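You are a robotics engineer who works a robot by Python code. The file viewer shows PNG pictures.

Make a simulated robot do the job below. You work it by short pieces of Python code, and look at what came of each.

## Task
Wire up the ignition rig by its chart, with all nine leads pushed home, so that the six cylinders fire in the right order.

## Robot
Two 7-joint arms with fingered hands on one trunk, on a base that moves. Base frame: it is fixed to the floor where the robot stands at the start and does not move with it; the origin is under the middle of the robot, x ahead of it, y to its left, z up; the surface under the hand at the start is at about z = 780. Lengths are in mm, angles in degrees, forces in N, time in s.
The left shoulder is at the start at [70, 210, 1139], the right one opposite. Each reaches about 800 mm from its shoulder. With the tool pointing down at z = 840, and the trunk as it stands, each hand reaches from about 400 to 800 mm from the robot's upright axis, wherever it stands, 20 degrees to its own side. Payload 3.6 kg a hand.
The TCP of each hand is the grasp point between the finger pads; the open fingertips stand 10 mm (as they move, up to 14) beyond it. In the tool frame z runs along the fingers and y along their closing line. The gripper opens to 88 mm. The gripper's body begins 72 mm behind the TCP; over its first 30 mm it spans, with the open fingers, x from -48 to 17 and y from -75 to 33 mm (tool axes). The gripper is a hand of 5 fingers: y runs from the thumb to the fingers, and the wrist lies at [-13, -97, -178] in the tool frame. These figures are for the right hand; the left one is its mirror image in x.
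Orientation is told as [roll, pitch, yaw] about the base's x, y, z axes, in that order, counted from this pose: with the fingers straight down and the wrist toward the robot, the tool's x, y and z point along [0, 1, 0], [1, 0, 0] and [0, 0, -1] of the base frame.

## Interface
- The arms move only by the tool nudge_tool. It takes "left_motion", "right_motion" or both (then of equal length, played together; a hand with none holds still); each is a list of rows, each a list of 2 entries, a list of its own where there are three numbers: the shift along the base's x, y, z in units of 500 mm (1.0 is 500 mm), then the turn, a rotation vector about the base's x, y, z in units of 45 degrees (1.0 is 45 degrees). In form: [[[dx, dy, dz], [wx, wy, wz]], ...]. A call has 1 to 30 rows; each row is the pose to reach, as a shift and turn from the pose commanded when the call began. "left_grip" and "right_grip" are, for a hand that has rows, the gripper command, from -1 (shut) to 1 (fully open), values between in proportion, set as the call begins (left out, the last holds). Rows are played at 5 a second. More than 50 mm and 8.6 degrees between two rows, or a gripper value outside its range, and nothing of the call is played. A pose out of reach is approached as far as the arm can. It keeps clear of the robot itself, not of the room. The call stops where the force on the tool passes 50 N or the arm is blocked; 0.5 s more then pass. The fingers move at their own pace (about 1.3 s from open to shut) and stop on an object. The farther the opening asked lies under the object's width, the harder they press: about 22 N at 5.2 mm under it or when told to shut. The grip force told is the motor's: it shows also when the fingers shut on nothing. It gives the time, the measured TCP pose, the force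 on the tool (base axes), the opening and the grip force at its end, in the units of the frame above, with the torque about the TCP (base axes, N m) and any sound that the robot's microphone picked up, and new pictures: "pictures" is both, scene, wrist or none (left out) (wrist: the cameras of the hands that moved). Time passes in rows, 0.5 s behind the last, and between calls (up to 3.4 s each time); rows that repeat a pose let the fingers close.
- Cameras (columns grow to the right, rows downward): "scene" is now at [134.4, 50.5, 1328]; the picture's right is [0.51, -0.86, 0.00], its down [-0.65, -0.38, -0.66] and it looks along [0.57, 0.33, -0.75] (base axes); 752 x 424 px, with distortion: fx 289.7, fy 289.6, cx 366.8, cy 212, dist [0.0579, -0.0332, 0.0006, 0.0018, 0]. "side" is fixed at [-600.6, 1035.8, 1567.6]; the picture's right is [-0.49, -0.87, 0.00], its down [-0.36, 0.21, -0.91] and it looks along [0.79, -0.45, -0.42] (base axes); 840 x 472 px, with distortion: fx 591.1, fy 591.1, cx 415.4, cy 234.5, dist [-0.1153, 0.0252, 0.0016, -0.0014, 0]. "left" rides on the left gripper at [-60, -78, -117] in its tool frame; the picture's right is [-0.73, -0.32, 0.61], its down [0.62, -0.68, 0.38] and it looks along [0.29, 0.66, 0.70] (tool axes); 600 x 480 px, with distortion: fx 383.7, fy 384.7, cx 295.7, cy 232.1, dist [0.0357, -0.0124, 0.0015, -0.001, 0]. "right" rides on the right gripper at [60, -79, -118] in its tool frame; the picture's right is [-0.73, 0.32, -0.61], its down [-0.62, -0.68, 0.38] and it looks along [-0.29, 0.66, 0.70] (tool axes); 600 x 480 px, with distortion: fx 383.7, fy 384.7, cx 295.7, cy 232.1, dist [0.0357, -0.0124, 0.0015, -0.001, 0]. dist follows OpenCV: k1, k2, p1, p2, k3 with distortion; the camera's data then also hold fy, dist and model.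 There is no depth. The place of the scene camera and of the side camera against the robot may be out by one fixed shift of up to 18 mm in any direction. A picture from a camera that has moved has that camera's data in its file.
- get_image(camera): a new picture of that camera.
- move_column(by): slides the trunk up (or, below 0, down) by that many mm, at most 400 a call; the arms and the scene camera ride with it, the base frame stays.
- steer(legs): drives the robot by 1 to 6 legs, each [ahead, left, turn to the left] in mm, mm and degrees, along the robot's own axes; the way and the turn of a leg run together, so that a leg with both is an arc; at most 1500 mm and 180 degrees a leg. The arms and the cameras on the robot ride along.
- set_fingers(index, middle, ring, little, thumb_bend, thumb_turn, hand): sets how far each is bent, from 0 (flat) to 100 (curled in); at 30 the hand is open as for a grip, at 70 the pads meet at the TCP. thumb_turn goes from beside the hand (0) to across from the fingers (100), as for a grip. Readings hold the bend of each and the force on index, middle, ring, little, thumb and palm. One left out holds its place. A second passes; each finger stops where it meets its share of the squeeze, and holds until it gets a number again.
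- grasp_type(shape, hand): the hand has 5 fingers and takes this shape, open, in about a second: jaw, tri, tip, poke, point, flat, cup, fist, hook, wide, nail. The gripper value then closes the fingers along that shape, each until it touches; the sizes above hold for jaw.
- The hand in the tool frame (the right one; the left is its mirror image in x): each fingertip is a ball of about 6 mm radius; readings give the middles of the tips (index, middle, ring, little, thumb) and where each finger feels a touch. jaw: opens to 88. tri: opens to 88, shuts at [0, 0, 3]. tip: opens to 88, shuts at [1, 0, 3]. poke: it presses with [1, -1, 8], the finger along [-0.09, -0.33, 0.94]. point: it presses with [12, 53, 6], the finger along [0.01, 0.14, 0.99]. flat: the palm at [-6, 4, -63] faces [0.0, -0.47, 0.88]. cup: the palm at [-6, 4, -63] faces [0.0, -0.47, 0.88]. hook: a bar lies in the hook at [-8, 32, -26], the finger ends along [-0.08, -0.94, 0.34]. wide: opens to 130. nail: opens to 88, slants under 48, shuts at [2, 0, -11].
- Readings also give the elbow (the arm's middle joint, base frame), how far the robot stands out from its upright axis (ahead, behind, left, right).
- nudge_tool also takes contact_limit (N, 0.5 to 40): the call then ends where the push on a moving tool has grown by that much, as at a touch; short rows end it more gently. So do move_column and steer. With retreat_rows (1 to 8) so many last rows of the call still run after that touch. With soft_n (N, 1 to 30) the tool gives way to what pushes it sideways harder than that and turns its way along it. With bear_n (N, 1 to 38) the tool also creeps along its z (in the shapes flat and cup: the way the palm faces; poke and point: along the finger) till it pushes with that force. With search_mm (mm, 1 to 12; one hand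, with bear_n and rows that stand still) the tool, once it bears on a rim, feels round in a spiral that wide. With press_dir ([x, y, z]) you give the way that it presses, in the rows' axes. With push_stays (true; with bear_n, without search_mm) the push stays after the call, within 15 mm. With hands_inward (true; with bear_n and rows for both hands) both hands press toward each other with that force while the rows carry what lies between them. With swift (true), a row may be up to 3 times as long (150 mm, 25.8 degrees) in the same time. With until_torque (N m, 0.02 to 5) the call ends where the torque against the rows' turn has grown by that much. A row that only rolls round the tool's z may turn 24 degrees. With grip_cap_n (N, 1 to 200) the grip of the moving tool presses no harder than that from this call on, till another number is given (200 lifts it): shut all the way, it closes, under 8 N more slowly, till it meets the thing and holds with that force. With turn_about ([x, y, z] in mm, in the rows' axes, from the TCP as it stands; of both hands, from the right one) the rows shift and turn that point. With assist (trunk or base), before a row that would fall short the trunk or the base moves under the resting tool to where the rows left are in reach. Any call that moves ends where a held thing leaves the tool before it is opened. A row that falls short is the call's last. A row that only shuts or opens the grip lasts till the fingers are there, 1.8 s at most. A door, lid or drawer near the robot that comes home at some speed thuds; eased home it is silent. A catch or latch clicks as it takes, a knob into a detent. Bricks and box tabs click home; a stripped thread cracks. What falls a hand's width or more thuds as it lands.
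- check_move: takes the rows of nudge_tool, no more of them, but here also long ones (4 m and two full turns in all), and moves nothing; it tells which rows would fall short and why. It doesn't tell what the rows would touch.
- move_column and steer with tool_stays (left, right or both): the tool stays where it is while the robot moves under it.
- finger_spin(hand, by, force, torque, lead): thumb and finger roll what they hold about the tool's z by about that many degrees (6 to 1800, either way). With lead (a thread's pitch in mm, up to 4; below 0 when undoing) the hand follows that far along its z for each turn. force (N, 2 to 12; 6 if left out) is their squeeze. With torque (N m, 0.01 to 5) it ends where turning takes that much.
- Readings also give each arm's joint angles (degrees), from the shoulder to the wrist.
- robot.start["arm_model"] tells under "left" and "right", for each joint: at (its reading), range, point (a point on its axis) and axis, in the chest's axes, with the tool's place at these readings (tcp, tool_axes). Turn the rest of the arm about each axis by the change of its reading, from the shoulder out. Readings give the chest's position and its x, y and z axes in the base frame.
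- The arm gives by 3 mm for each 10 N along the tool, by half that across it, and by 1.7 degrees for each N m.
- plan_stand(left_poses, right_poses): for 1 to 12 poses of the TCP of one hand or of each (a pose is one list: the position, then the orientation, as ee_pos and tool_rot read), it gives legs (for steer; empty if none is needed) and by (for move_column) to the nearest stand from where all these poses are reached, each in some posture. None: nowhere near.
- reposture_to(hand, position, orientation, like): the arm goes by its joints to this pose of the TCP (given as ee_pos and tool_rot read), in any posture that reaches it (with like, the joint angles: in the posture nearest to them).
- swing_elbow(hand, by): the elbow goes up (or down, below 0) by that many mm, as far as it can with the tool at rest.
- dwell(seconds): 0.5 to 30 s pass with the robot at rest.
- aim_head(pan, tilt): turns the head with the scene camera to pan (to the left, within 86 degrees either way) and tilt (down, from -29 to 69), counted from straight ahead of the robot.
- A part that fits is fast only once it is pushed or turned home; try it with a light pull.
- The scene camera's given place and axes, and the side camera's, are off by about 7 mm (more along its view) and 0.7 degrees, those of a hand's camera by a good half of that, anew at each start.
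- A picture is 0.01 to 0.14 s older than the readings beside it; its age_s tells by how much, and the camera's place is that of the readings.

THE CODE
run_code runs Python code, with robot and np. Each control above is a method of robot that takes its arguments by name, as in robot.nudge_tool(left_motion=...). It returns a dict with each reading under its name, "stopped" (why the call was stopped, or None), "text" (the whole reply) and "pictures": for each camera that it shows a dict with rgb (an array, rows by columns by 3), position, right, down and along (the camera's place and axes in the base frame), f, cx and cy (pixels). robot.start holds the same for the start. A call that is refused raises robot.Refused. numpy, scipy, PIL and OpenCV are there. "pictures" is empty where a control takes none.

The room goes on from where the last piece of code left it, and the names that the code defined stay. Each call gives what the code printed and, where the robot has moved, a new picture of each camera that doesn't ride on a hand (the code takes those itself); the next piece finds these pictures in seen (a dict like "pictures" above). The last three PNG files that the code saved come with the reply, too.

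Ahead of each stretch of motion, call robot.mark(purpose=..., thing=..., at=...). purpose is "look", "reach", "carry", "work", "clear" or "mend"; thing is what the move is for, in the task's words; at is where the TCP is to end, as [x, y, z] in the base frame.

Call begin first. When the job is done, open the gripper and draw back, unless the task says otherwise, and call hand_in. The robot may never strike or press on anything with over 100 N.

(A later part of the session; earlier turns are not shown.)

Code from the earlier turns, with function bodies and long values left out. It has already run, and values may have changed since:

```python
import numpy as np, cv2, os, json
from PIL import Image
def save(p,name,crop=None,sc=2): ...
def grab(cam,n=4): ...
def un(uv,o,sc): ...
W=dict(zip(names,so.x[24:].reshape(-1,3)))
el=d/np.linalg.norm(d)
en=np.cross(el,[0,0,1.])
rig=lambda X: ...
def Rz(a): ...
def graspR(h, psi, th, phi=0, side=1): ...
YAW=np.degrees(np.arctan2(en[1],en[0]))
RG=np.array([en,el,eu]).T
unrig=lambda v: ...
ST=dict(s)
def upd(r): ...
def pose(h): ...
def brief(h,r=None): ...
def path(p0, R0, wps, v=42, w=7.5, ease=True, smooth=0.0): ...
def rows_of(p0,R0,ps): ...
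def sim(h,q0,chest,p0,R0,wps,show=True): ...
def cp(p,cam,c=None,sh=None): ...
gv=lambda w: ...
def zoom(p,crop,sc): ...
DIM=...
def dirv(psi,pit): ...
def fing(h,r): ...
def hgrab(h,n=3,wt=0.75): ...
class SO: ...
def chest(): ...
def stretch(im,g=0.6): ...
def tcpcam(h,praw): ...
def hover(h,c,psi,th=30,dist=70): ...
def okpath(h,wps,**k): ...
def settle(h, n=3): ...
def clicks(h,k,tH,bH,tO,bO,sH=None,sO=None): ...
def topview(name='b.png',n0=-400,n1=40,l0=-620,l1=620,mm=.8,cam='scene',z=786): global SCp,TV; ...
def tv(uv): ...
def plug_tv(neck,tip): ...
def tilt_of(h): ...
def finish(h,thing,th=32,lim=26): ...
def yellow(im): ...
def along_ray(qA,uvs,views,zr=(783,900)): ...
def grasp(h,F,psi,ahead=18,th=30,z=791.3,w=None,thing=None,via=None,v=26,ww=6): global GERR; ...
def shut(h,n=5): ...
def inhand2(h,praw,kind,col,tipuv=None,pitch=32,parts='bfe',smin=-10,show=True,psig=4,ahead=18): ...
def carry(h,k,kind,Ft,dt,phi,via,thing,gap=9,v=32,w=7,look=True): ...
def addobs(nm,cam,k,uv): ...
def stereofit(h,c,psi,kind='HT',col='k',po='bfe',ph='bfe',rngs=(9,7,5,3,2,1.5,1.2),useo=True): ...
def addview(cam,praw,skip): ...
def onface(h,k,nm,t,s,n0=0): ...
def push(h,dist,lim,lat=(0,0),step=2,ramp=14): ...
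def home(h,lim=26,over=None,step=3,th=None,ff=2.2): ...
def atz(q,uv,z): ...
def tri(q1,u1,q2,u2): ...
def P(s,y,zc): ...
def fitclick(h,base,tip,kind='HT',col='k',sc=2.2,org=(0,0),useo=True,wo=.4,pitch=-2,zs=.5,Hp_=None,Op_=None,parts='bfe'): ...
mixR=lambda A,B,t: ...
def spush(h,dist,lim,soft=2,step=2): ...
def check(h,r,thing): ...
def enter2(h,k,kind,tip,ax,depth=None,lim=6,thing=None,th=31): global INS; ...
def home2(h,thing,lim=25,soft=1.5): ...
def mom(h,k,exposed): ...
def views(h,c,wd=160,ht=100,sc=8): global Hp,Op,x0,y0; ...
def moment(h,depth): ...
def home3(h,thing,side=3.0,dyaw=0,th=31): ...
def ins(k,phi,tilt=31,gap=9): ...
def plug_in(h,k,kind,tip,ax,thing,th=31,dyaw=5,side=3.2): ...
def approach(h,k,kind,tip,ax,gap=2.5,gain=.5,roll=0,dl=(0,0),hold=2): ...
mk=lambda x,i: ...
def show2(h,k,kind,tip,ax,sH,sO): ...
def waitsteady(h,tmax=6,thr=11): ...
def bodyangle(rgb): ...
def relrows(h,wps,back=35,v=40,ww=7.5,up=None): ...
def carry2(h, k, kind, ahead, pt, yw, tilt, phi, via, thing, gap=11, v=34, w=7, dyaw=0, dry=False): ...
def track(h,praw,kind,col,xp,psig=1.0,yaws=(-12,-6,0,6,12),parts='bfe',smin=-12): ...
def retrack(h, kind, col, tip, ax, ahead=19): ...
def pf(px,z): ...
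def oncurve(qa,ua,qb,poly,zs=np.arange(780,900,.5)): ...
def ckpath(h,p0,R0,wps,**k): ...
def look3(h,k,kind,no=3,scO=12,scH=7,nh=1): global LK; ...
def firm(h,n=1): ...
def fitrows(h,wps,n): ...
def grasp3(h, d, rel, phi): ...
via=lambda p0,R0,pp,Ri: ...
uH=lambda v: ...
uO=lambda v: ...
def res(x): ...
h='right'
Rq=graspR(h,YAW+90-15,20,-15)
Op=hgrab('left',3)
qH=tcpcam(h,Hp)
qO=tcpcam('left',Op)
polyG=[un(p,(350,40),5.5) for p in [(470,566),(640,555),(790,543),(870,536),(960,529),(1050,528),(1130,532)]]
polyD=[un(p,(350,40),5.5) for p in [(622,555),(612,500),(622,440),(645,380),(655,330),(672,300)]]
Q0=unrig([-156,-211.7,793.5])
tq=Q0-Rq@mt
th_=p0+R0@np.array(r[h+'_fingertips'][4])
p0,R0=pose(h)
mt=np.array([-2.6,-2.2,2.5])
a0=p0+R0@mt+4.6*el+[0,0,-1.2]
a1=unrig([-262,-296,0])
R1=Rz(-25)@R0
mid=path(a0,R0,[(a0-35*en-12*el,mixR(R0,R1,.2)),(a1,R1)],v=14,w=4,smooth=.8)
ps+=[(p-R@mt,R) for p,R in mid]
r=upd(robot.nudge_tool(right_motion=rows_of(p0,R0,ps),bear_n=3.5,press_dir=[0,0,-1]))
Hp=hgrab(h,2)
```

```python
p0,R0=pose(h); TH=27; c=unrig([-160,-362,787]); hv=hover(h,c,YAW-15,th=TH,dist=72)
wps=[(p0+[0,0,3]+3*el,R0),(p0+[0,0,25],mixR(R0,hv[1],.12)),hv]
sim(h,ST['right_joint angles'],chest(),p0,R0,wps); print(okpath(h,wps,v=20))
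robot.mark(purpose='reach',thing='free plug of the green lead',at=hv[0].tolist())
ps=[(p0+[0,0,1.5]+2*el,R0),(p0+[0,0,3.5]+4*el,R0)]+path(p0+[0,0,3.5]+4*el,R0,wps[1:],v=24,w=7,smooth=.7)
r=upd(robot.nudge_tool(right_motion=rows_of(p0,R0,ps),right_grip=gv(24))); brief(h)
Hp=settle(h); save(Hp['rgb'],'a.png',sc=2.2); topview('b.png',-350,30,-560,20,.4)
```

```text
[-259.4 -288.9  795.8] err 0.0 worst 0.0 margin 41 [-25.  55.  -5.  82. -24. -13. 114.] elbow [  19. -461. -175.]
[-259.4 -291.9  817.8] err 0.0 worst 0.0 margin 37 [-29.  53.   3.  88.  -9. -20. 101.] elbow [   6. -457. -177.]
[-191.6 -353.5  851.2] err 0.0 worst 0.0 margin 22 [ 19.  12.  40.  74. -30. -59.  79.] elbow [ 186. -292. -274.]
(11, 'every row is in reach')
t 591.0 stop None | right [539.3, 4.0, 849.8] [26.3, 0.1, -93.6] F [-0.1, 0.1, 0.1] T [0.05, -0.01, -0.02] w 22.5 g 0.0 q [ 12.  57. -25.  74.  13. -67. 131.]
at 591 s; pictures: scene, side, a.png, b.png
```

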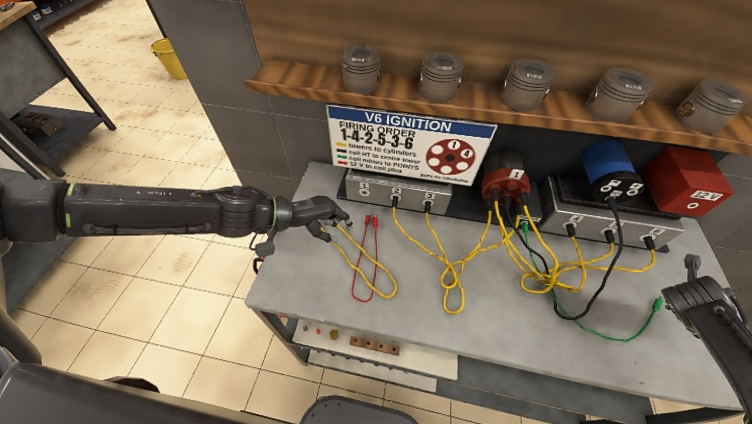

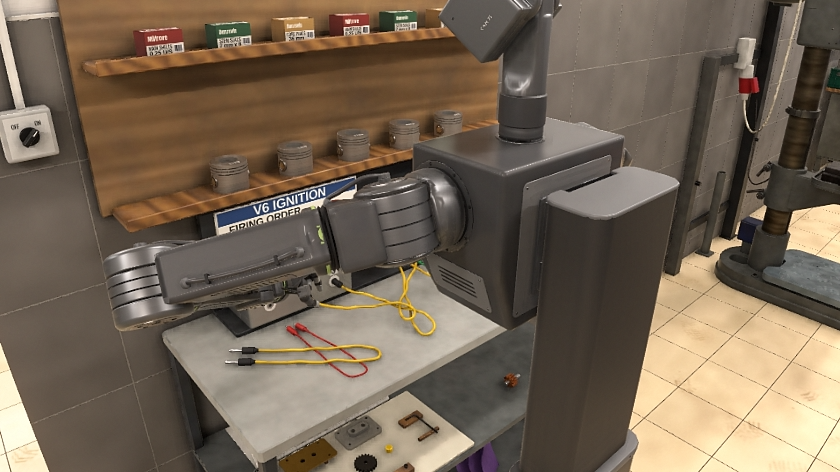

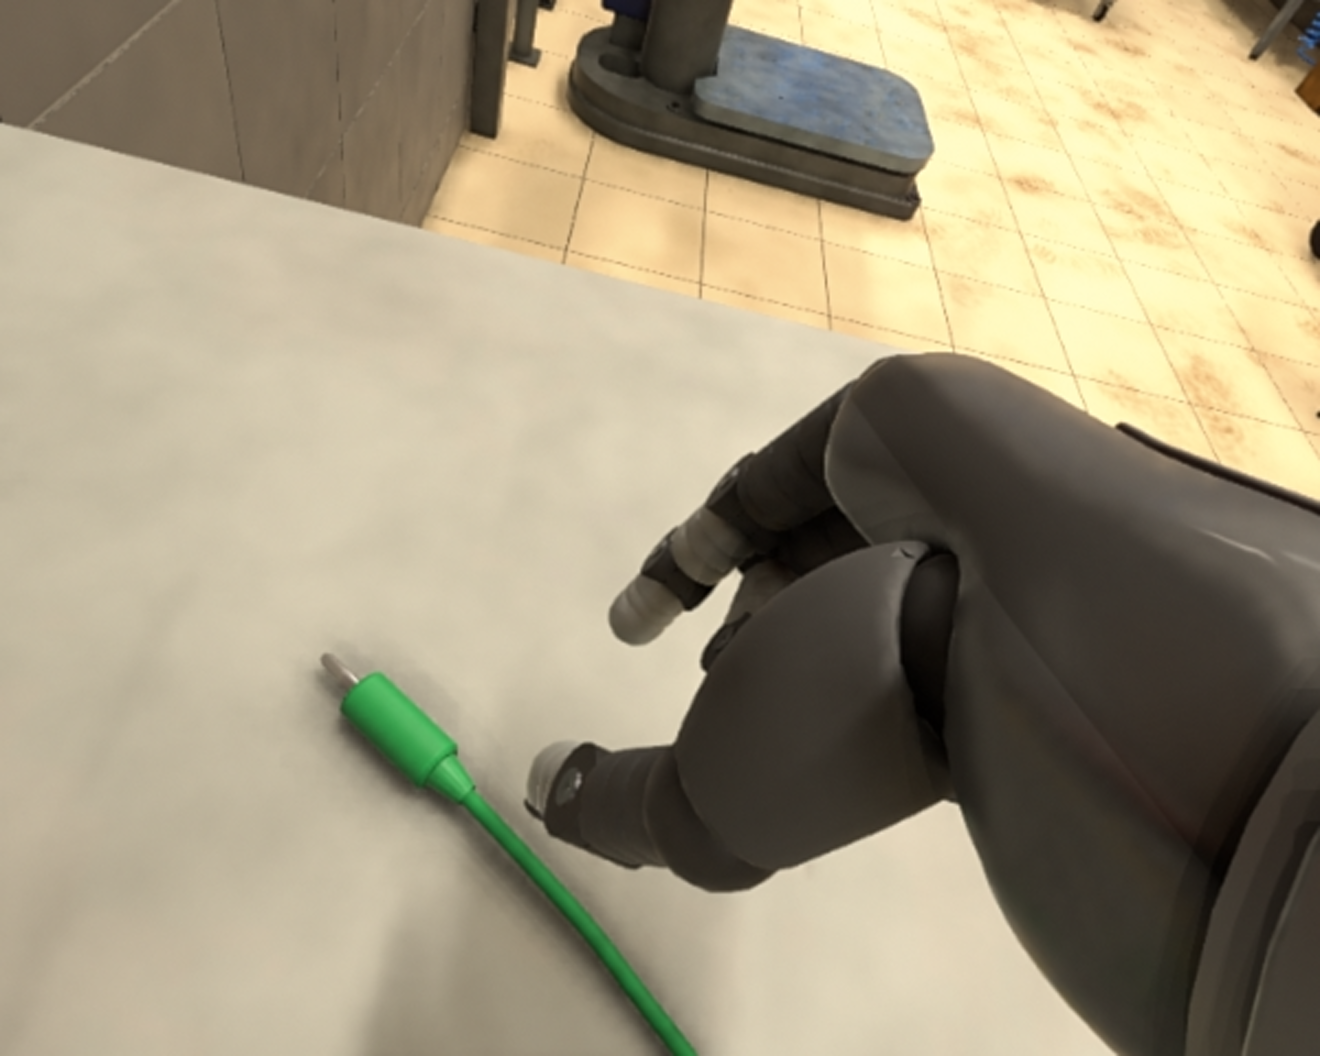

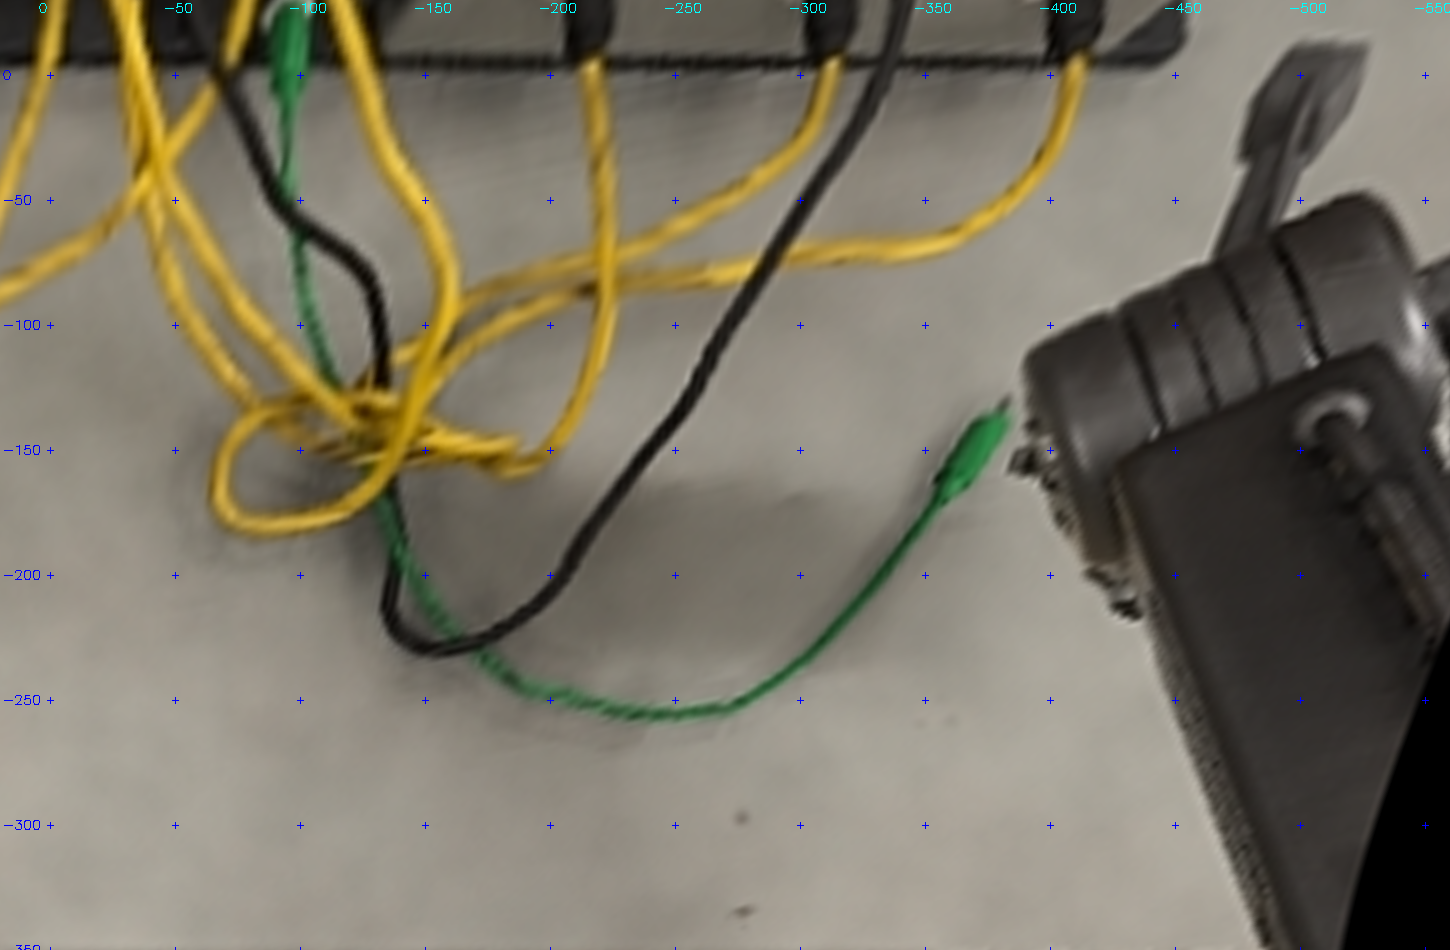

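```python
print(DIM)
x=fitclick(h,(362,690),(323,655),'LV','g',useo=False,pitch=0)
F=x[:3]; psi=x[3]; TH=27; Rg=graspR(h,psi,TH); pg=F-18*dirv(psi,0); pg[2]=790.5
for ph in (12,22):
    Ri=graspR(h,YAW,28,ph); Rh=graspR(h,YAW-3,33,ph)
    wps=[(unrig([-175,-345,850]),graspR(h,psi+5,28,6)),(unrig([-165,-270,950]),graspR(h,YAW-10,28,ph)),(unrig([-115,-190,995]),Ri),(W['minus']-42*en,Ri),(W['minus']-12*en,Rh)]
    print(ph,ckpath(h,pg,Rg,wps))
    sim(h,ST['right_joint angles'],chest(),pg,Rg,[(pg+[0,0,1],Rg)]+wps)
```

```text
{'LV': {'rb': 6.2, 'lb': 26.0, 'rp': 1.8, 'lp': 13.5, 'lc': 10.0, 'r1': 4.2, 'r2': 2.6}, 'HT': {'rb': 8.0, 'lb': 27.5, 'rp': 3.0, 'lp': 30.0, 'lc': 10.0, 'r1': 6.0, 'r2': 4.2}}
plug front [-139.8 -376.8  786.8] psi rig -34.6 pitch -0.7 rms 0.23
12 (4, 'every row is in reach')
[-154.6 -366.6  791.5] err 0.0 worst 0.0 margin 21 [ 38.  32. -18.  27. -10. -60. 135.] elbow [ 253. -366. -193.]
[-175. -345.  850.] err 0.0 worst 0.0 margin 10 [ 21.  18.  28.  68. -28. -71. 103.] elbow [ 196. -317. -260.]
[-165. -270.  950.] err 0.0 worst 0.0 margin 12 [ 45. -11.  65.  97. -40. -69.  42.] elbow [ 292. -177. -209.]
[-115. -190.  995.] err 0.0 worst 0.0 margin 3 [ 50. -20.  60. 100. -46. -72.  38.] elbow [ 305. -129. -179.]
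[ -41.9 -178.8  979.7] err 0.0 worst 0.0 margin 9 [ 52. -14.  54.  80. -49. -68.  54.] elbow [ 317. -161. -175.]
[ -11.9 -178.8  979.7] err 0.0 worst 0.0 margin 12 [ 50. -11.  48.  73. -47. -65.  66.] elbow [ 316. -177. -180.]
22 (4, 'every row is in reach')
[-154.6 -366.6  791.5] err 0.0 worst 0.0 margin 21 [ 38.  32. -18.  27. -10. -60. 135.] elbow [ 253. -366. -193.]
[-175. -345.  850.] err 0.0 worst 0.0 margin 10 [ 21.  18.  28.  68. -28. -71. 103.] elbow [ 196. -317. -260.]
[-165. -270.  950.] err 0.0 worst 0.0 margin 12 [ 66. -11.  89.  94. -48. -65.  26.] elbow [ 349. -182. -124.]
[-115. -190.  995.] err 0.0 worst 0.0 margin 4 [ 91. -19. 109.  97. -65. -51.  14.] elbow [ 368. -140.   -6.]
[ -41.9 -178.8  979.7] err 0.0 worst 0.0 margin 7 [ 84. -16. 102.  77. -72. -49.  34.] elbow [ 369. -157.  -40.]
[ -11.9 -178.8  979.7] err 0.0 worst 0.0 margin 8 [ 79. -15.  96.  71. -69. -48.  46.] elbow [ 365. -159.  -63.]
at 591 s; pictures: scene, side, a.png
```

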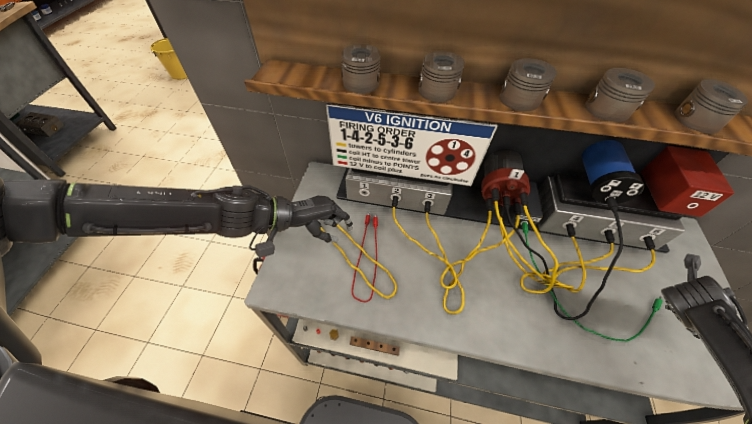

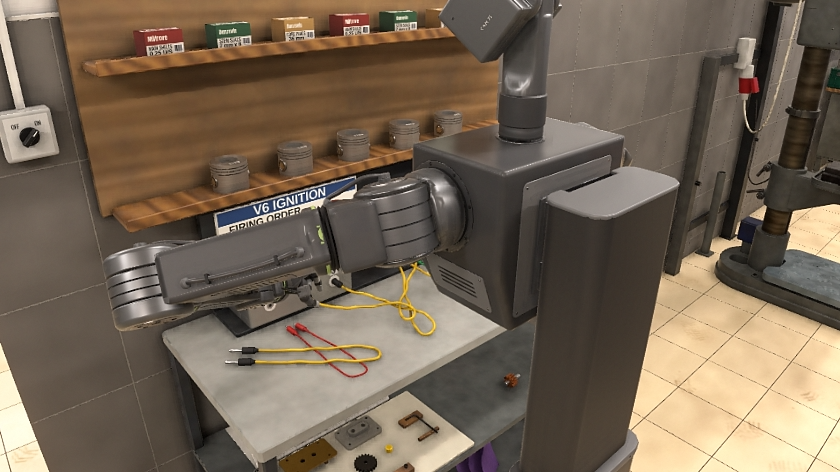

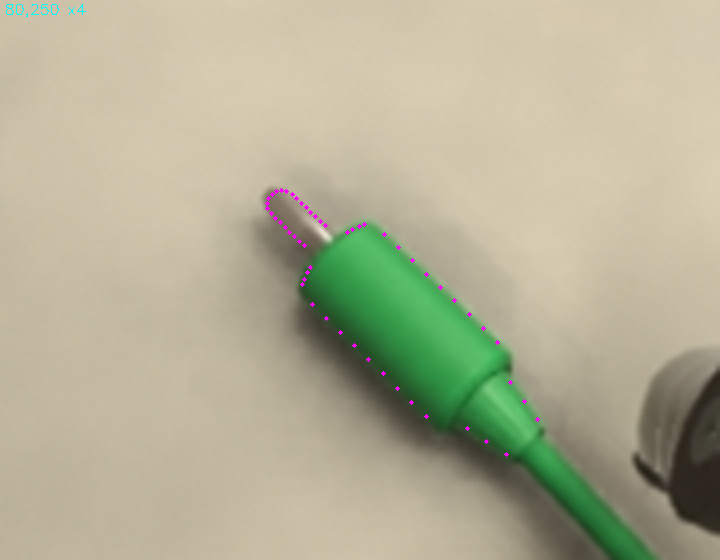

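```python
tg=grasp(h,F,psi,ahead=18,th=TH,z=790.3,thing='free plug of the green lead',w=22,v=20,ww=5)
Hp=hgrab(h,2); Image.fromarray(stretch(zoom(Hp,(160,200,380,420),5),.7)).save('b.png')
p0,R0=pose(h); print(rig(p0),rig(tg))
```

```text
t 593.2 stop None | right [578.2, 1.9, 790.6] [27.4, -0.1, -112.9] F [0.1, 0.2, 3.2] T [0.06, -0.01, 0.04] w 21.1 g 0.2 q [ 39.  34. -30.  27.  -1. -60. 138.]
tips [-0.6, 16.7, 4.7] [1.3, -18.7, 3.7] ff [0.1, 0.0, 0.0, 0.1, 3.1, 0.0] touch [None, None, None, None, [-4.7, -20.8, 10.5]] []
err [-1.5  0.2 -0.3]
[-154.4 -365.8  790.6] [-155.9 -365.4  790.3]
at 593 s; pictures: scene, side, b.png
```

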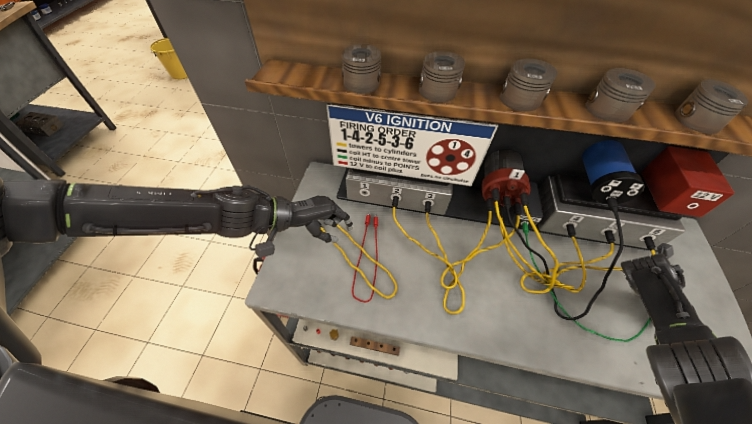

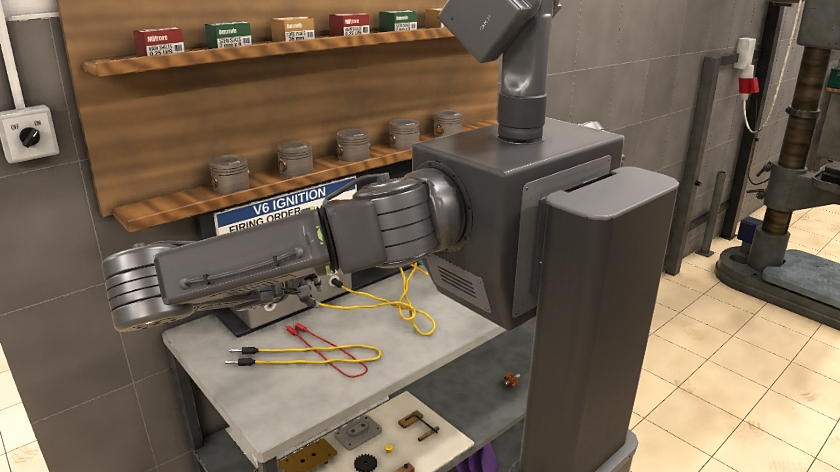

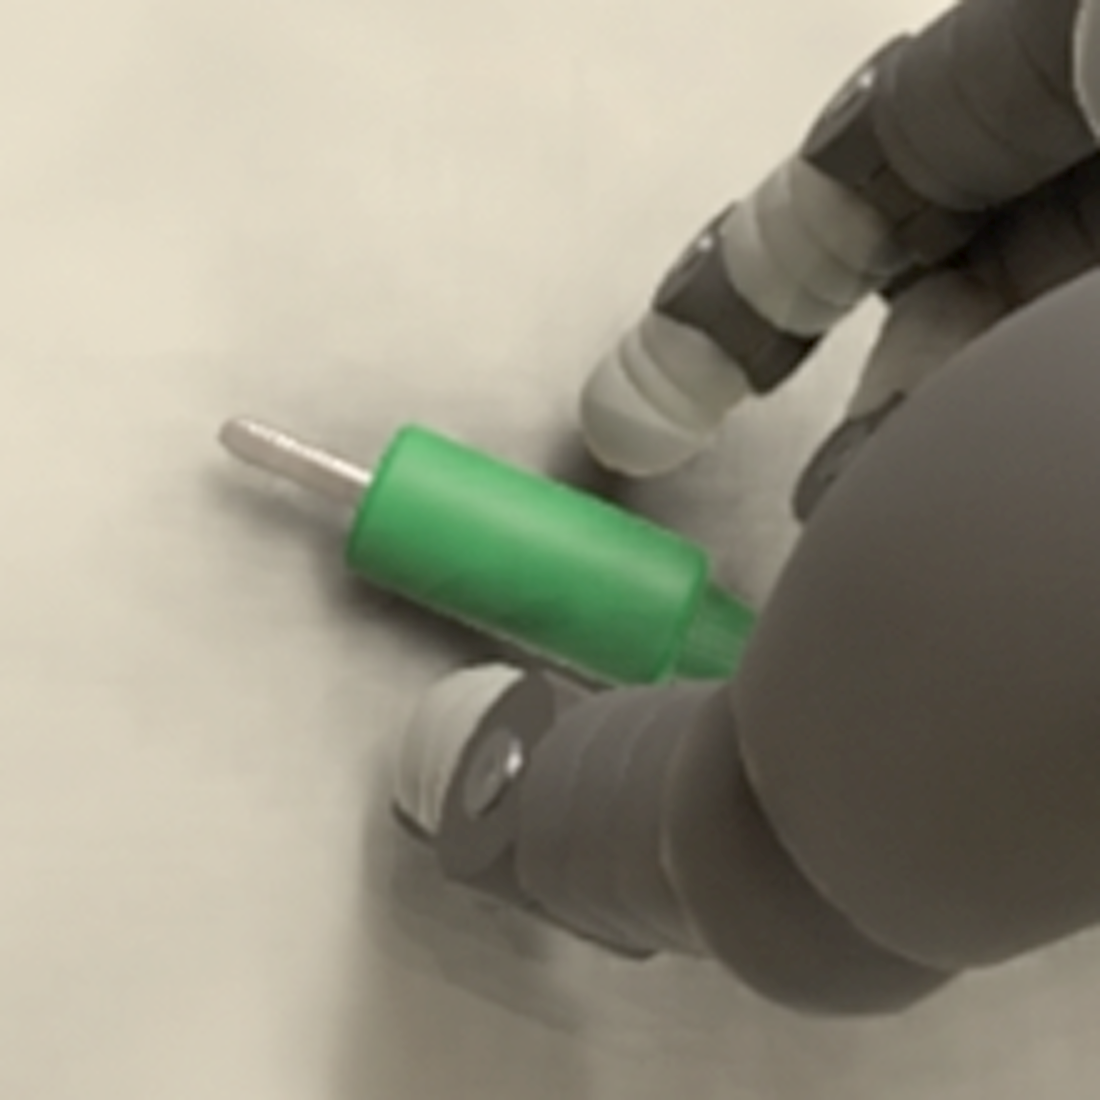

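```python
p0,R0=pose(h); t2=p0-1.2*dirv(psi,0)+[0,0,-.3]
r=upd(robot.nudge_tool(right_motion=rows_of(p0,R0,[(t2,R0)]*4),right_grip=-1,grip_cap_n=13)); brief(h); fing(h,r)
Hp=hgrab(h,2)
Ft,dt,im=inhand2(h,Hp,'LV','g',psig=2,ahead=18,pitch=TH)
Image.fromarray(im).save('a.png') if isinstance(im,np.ndarray) else im.save('a.png')
```

```text
t 594.6 stop None | right [575.8, 2.9, 790.1] [27.4, -0.1, -112.9] F [0.6, 0.3, 1.6] T [0.05, -0.02, -0.03] w 6.4 g 12.3 q [ 38.  35. -30.  28.  -0. -61. 139.]
tips [0.8, 7.7, 2.3] [2.0, -10.8, 3.0] ff [13.5, 0.1, 0.0, 0.1, 14.1, 0.1] touch [[0.9, 6.7, 5.0], None, None, None, [0.3, -7.6, 3.5]] []
in hand: ahead,y,up,pitch,yaw [16.7 -2.7  3.  30.9  3.3] score 25.7 rms 0.39 sd [0.2 0.3 0.6 1.9 1.2] tip [27.9 -1.  15.5]
at 595 s; pictures: scene, side, a.png
```

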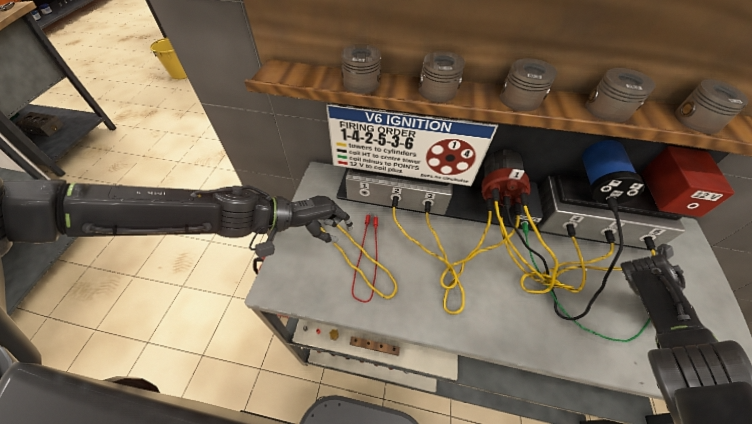

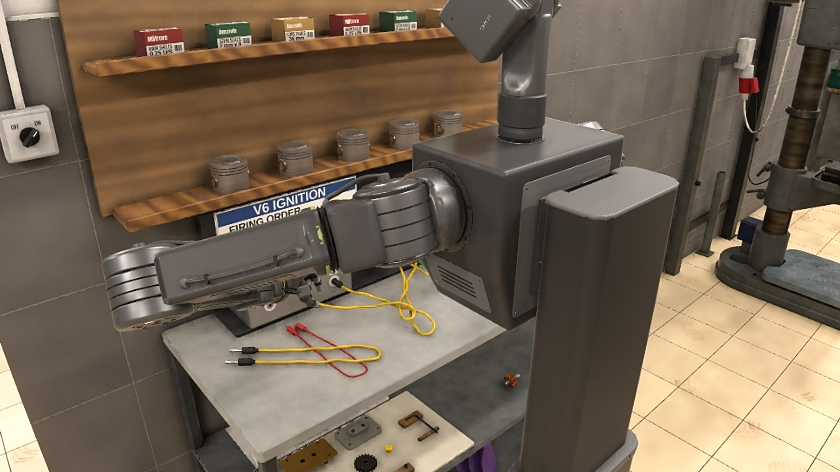

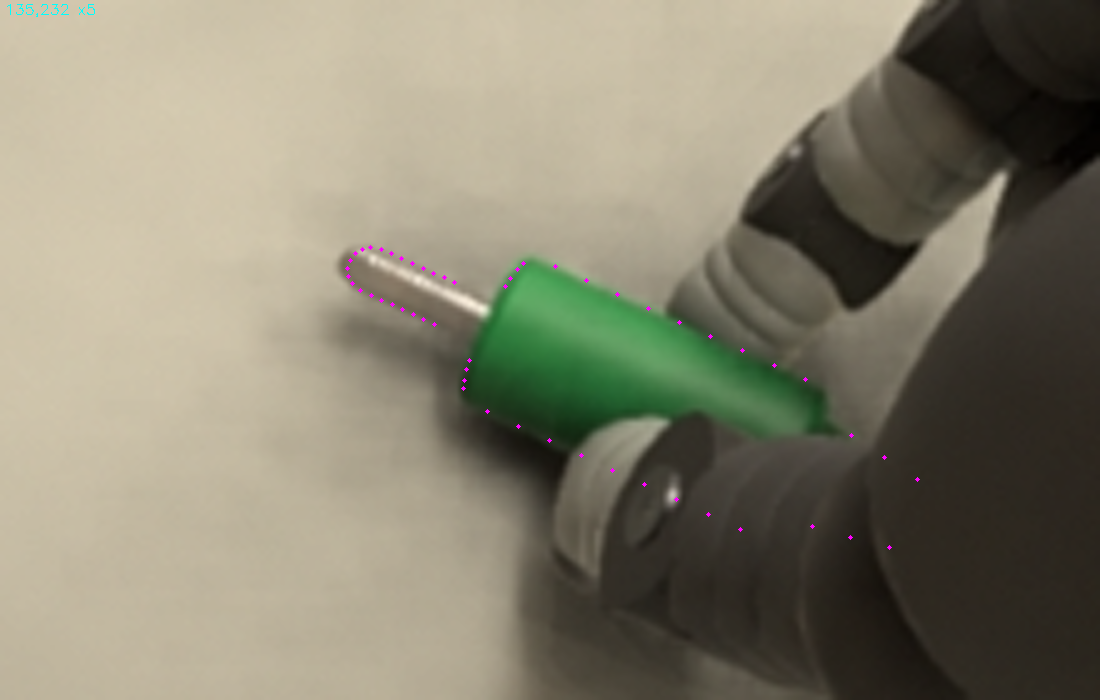

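```python
ph=14
via=lambda p0,R0,pp,Ri:[(p0+[0,0,22]-6*en+6*el,R0),(unrig([-178,-335,855]),graspR(h,psi+10,28,6)),(unrig([-160,-270,955]),graspR(h,YAW-8,28,ph)),(unrig([-110,-195,1000]),Ri)]
carry2(h,'minus','LV',17,18,0,28,ph,via,'green lead to coil minus',gap=9,v=28);
```

```text
t 598.5 stop None | right [652.5, 208.5, 978.8] [27.9, 14.0, -78.5] F [0.3, -0.5, -0.7] T [-0.01, -0.01, -0.01] w 4.6 g 5.6 q [ 54.  54. -58.  79.  38. -76. 127.]
tips [1.2, 8.9, 3.7] [1.4, -10.6, 3.8] ff [5.8, 0.1, 0.0, 0.0, 5.8, 0.1] touch [[0.9, 5.7, 4.2], None, None, None, [1.3, -6.6, 2.8]] []
at 598 s; pictures: scene, side, H.png, O.png
```

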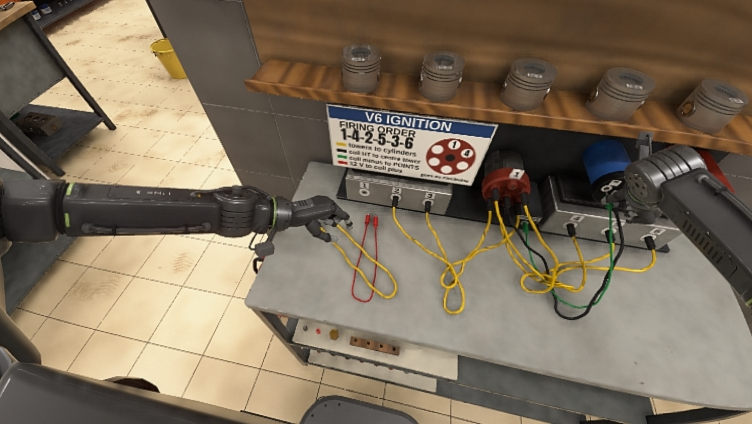

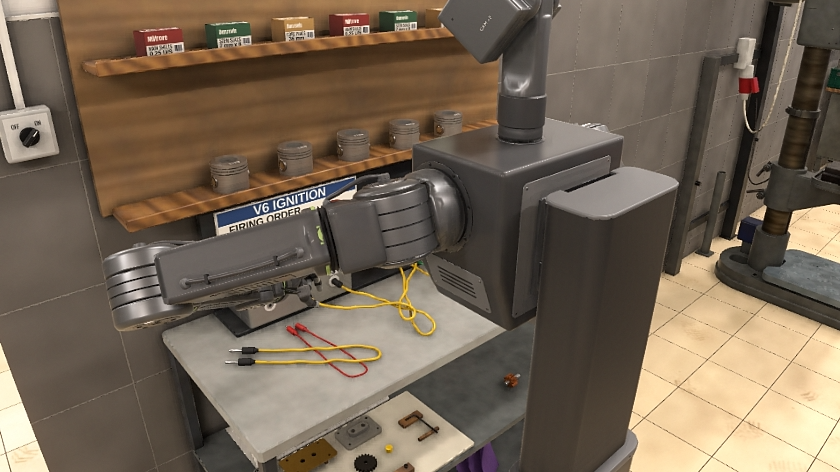

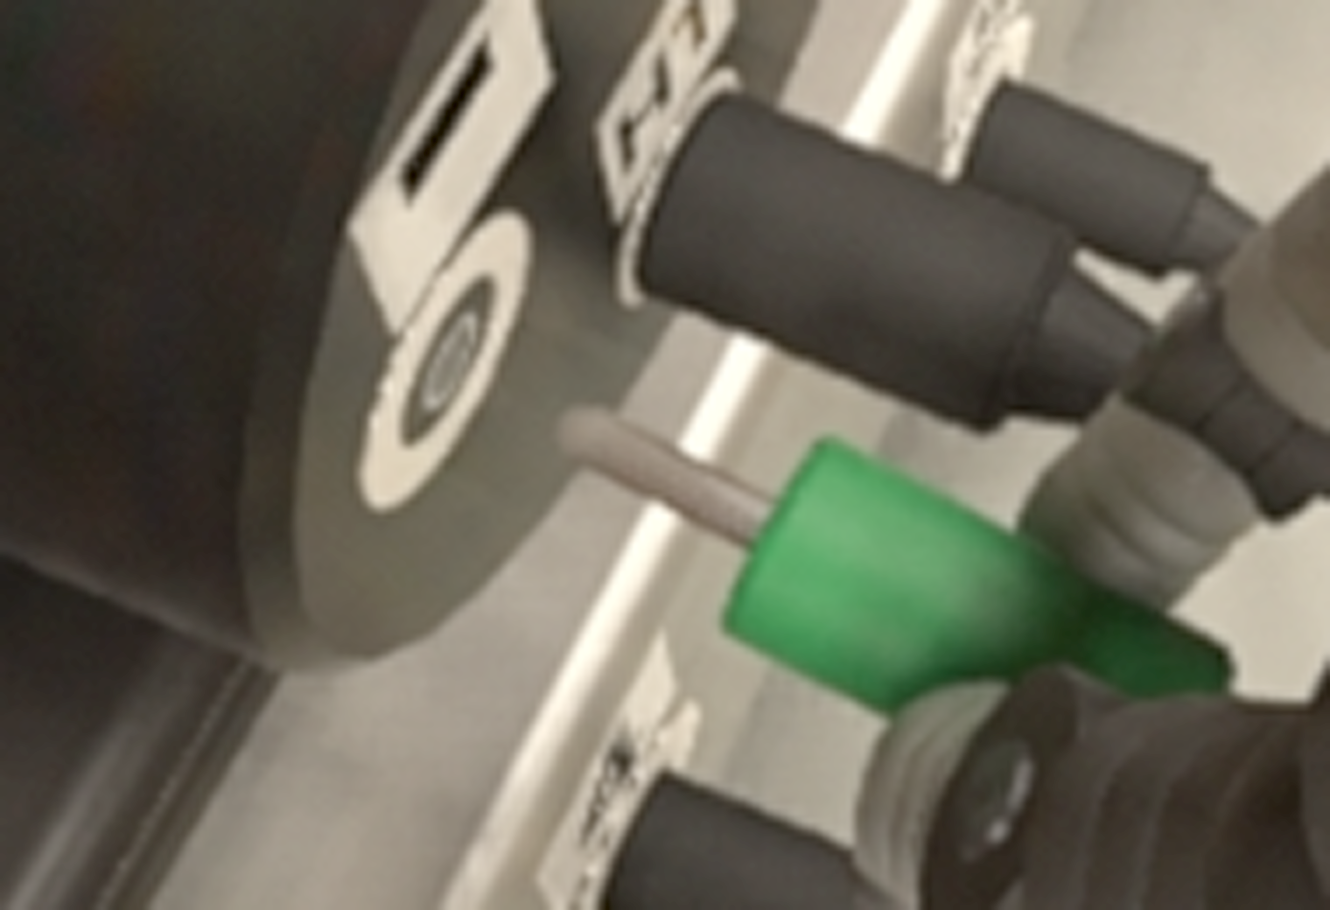

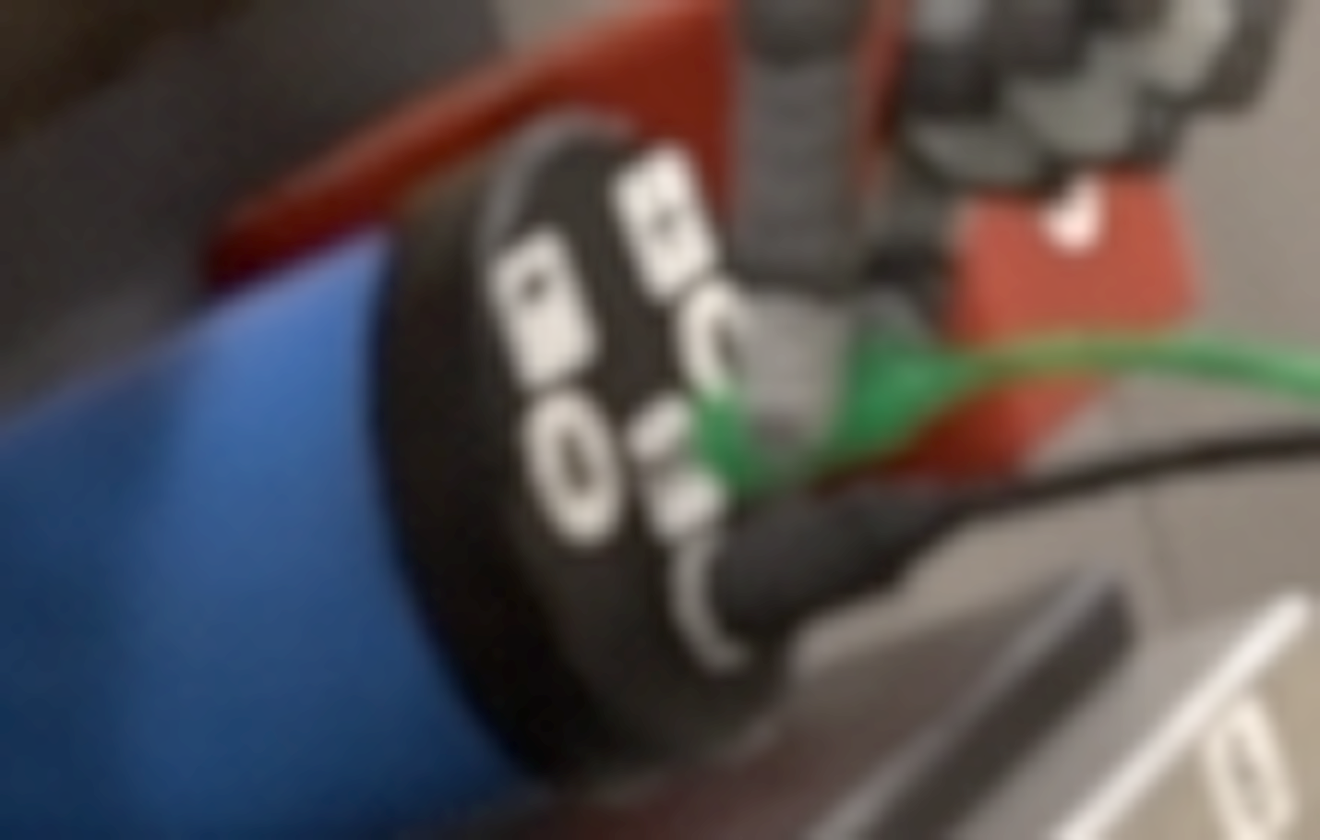

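```python
look3(h,'minus','LV',no=12,nh=3,scO=12)
tip,ax=clicks(h,'minus',(557,424),(760,522),(632,473),(945,368),sH=(447,362),sO=(573,468))
Op=LK['O'][0]; ox,oy=LK['O'][1]
Image.fromarray(stretch(zoom(Op,(ox+38,oy+22,ox+88,oy+52),26),.7)).save('a.png')
```

```text
anchor shifts [-0.5  0.2 -0.2] [-0.9 -0.5 -0. ] | tip-socket [-6.5 -0.1 -3.5] axis l,z [-2.   3.4] obs px resid [-0.7  0.2]
tool tip [29.3  1.3 18. ] pitch 24.1 yaw 1.0
at 598 s; pictures: H.png, O.png, a.png
```

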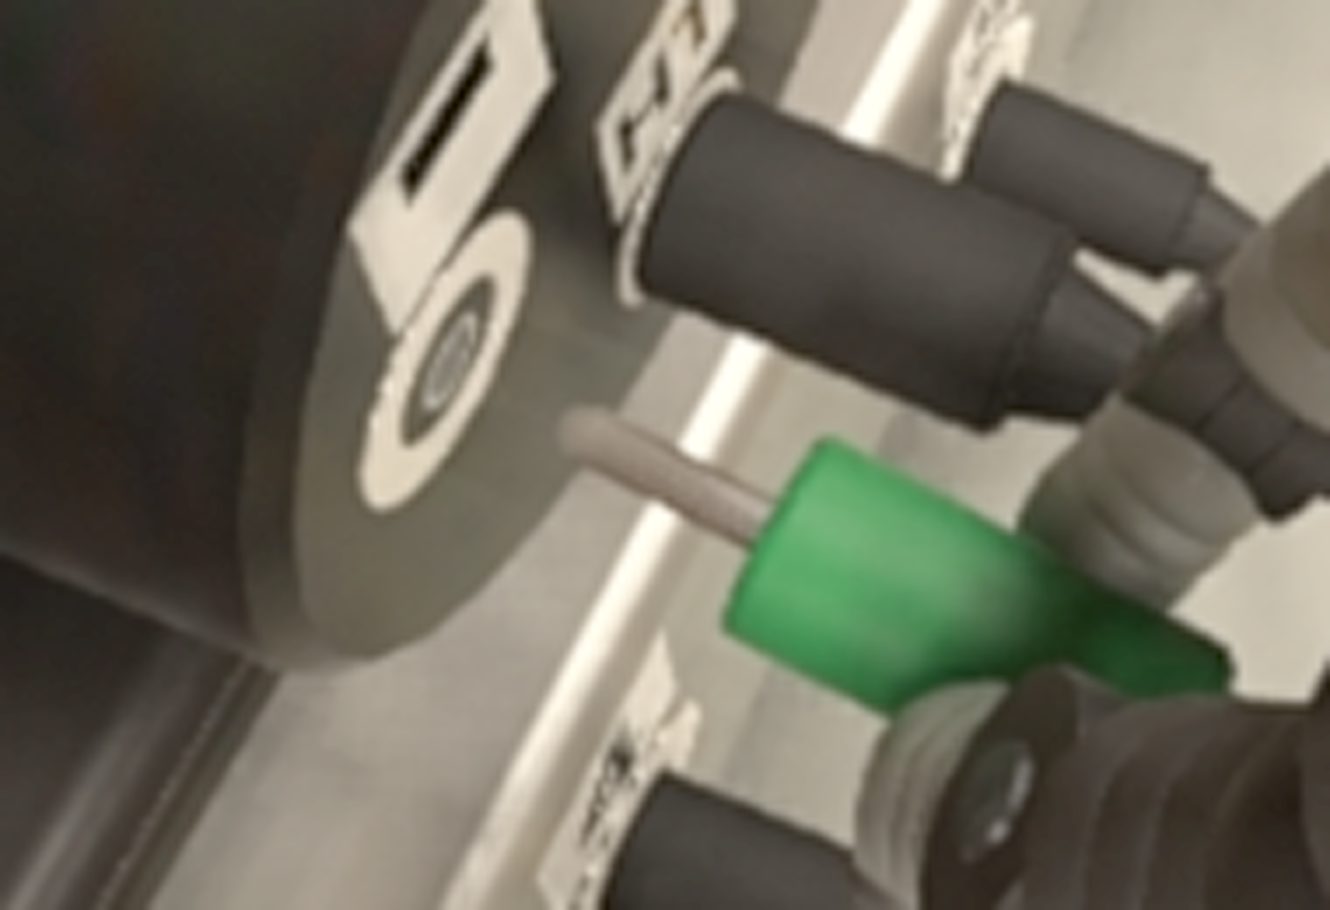

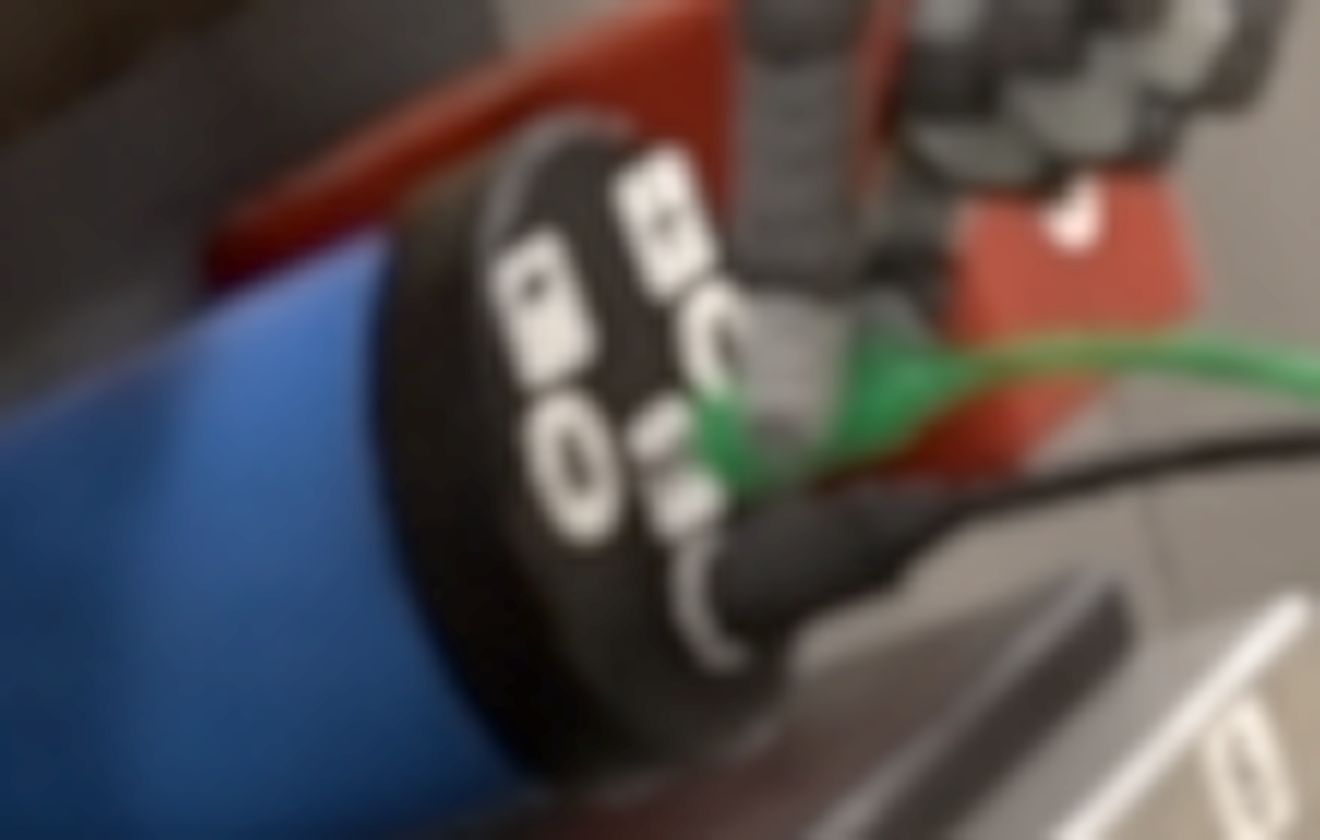

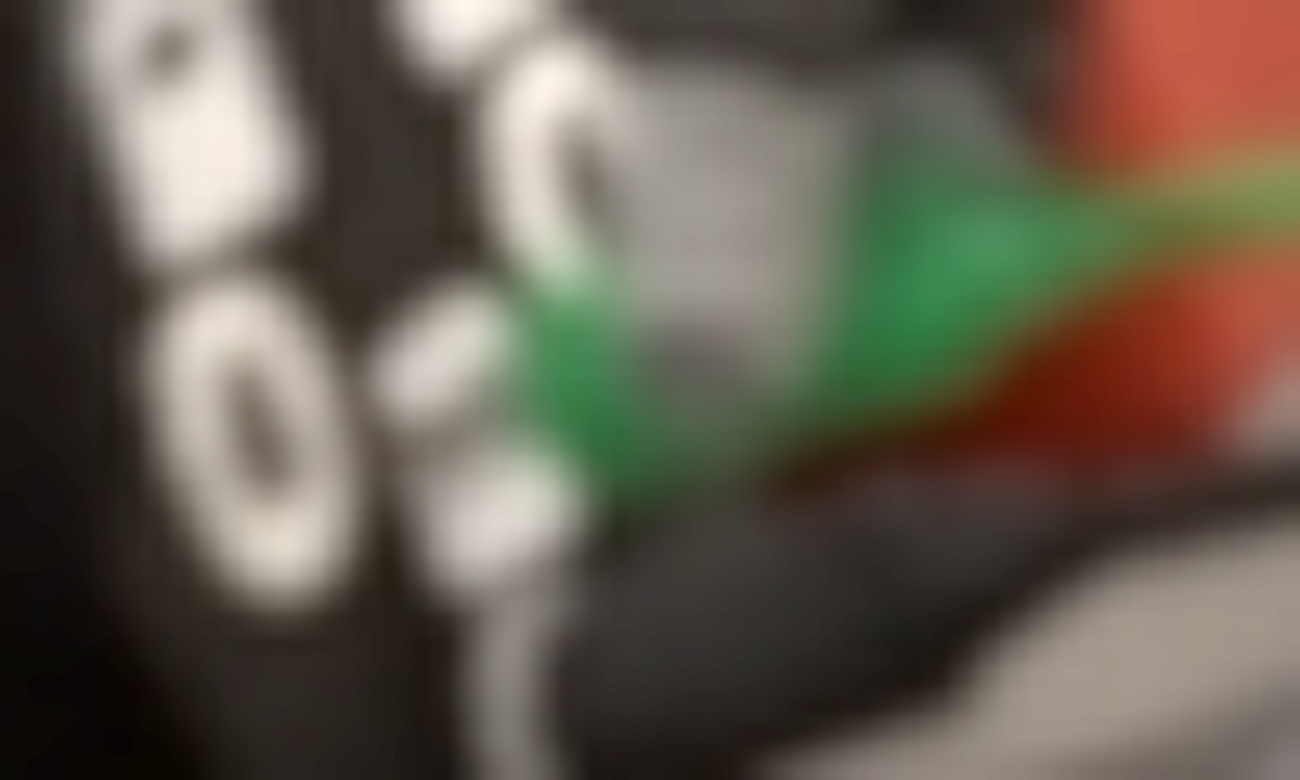

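```python
robot.mark(purpose='carry',thing='green lead to coil minus',at=(pose(h)[0]+W['minus']-2.2*en-tip).tolist())
look2=lambda h,k,kind:look3(h,k,kind,no=8,nh=2)
approach(h,'minus','LV',tip,ax,gap=2.3,gain=0,dl=(0,-.3),hold=2);
Op=LK['O'][0]; ox,oy=LK['O'][1]
Image.fromarray(stretch(zoom(Op,(ox+38,oy+22,ox+88,oy+52),26),.7)).save('a.png')
```

```text
t 599.6 stop None | right [656.0, 209.2, 980.9] [27.9, 14.0, -78.5] F [-0.1, -1.0, 0.1] T [-0.02, -0.01, -0.03] w 4.7 g 5.6 q [ 55.  53. -58.  78.  38. -76. 127.]
tips [1.2, 8.9, 3.7] [1.4, -10.6, 3.8] ff [6.1, 0.1, 0.0, 0.0, 6.2, 0.0] touch [[0.1, 6.0, 4.1], None, None, None, [1.9, -6.6, 2.9]] []
tracking [-0.7 -0.1 -1.1]
at 600 s; pictures: scene, side, H.png, O.png, a.png
```

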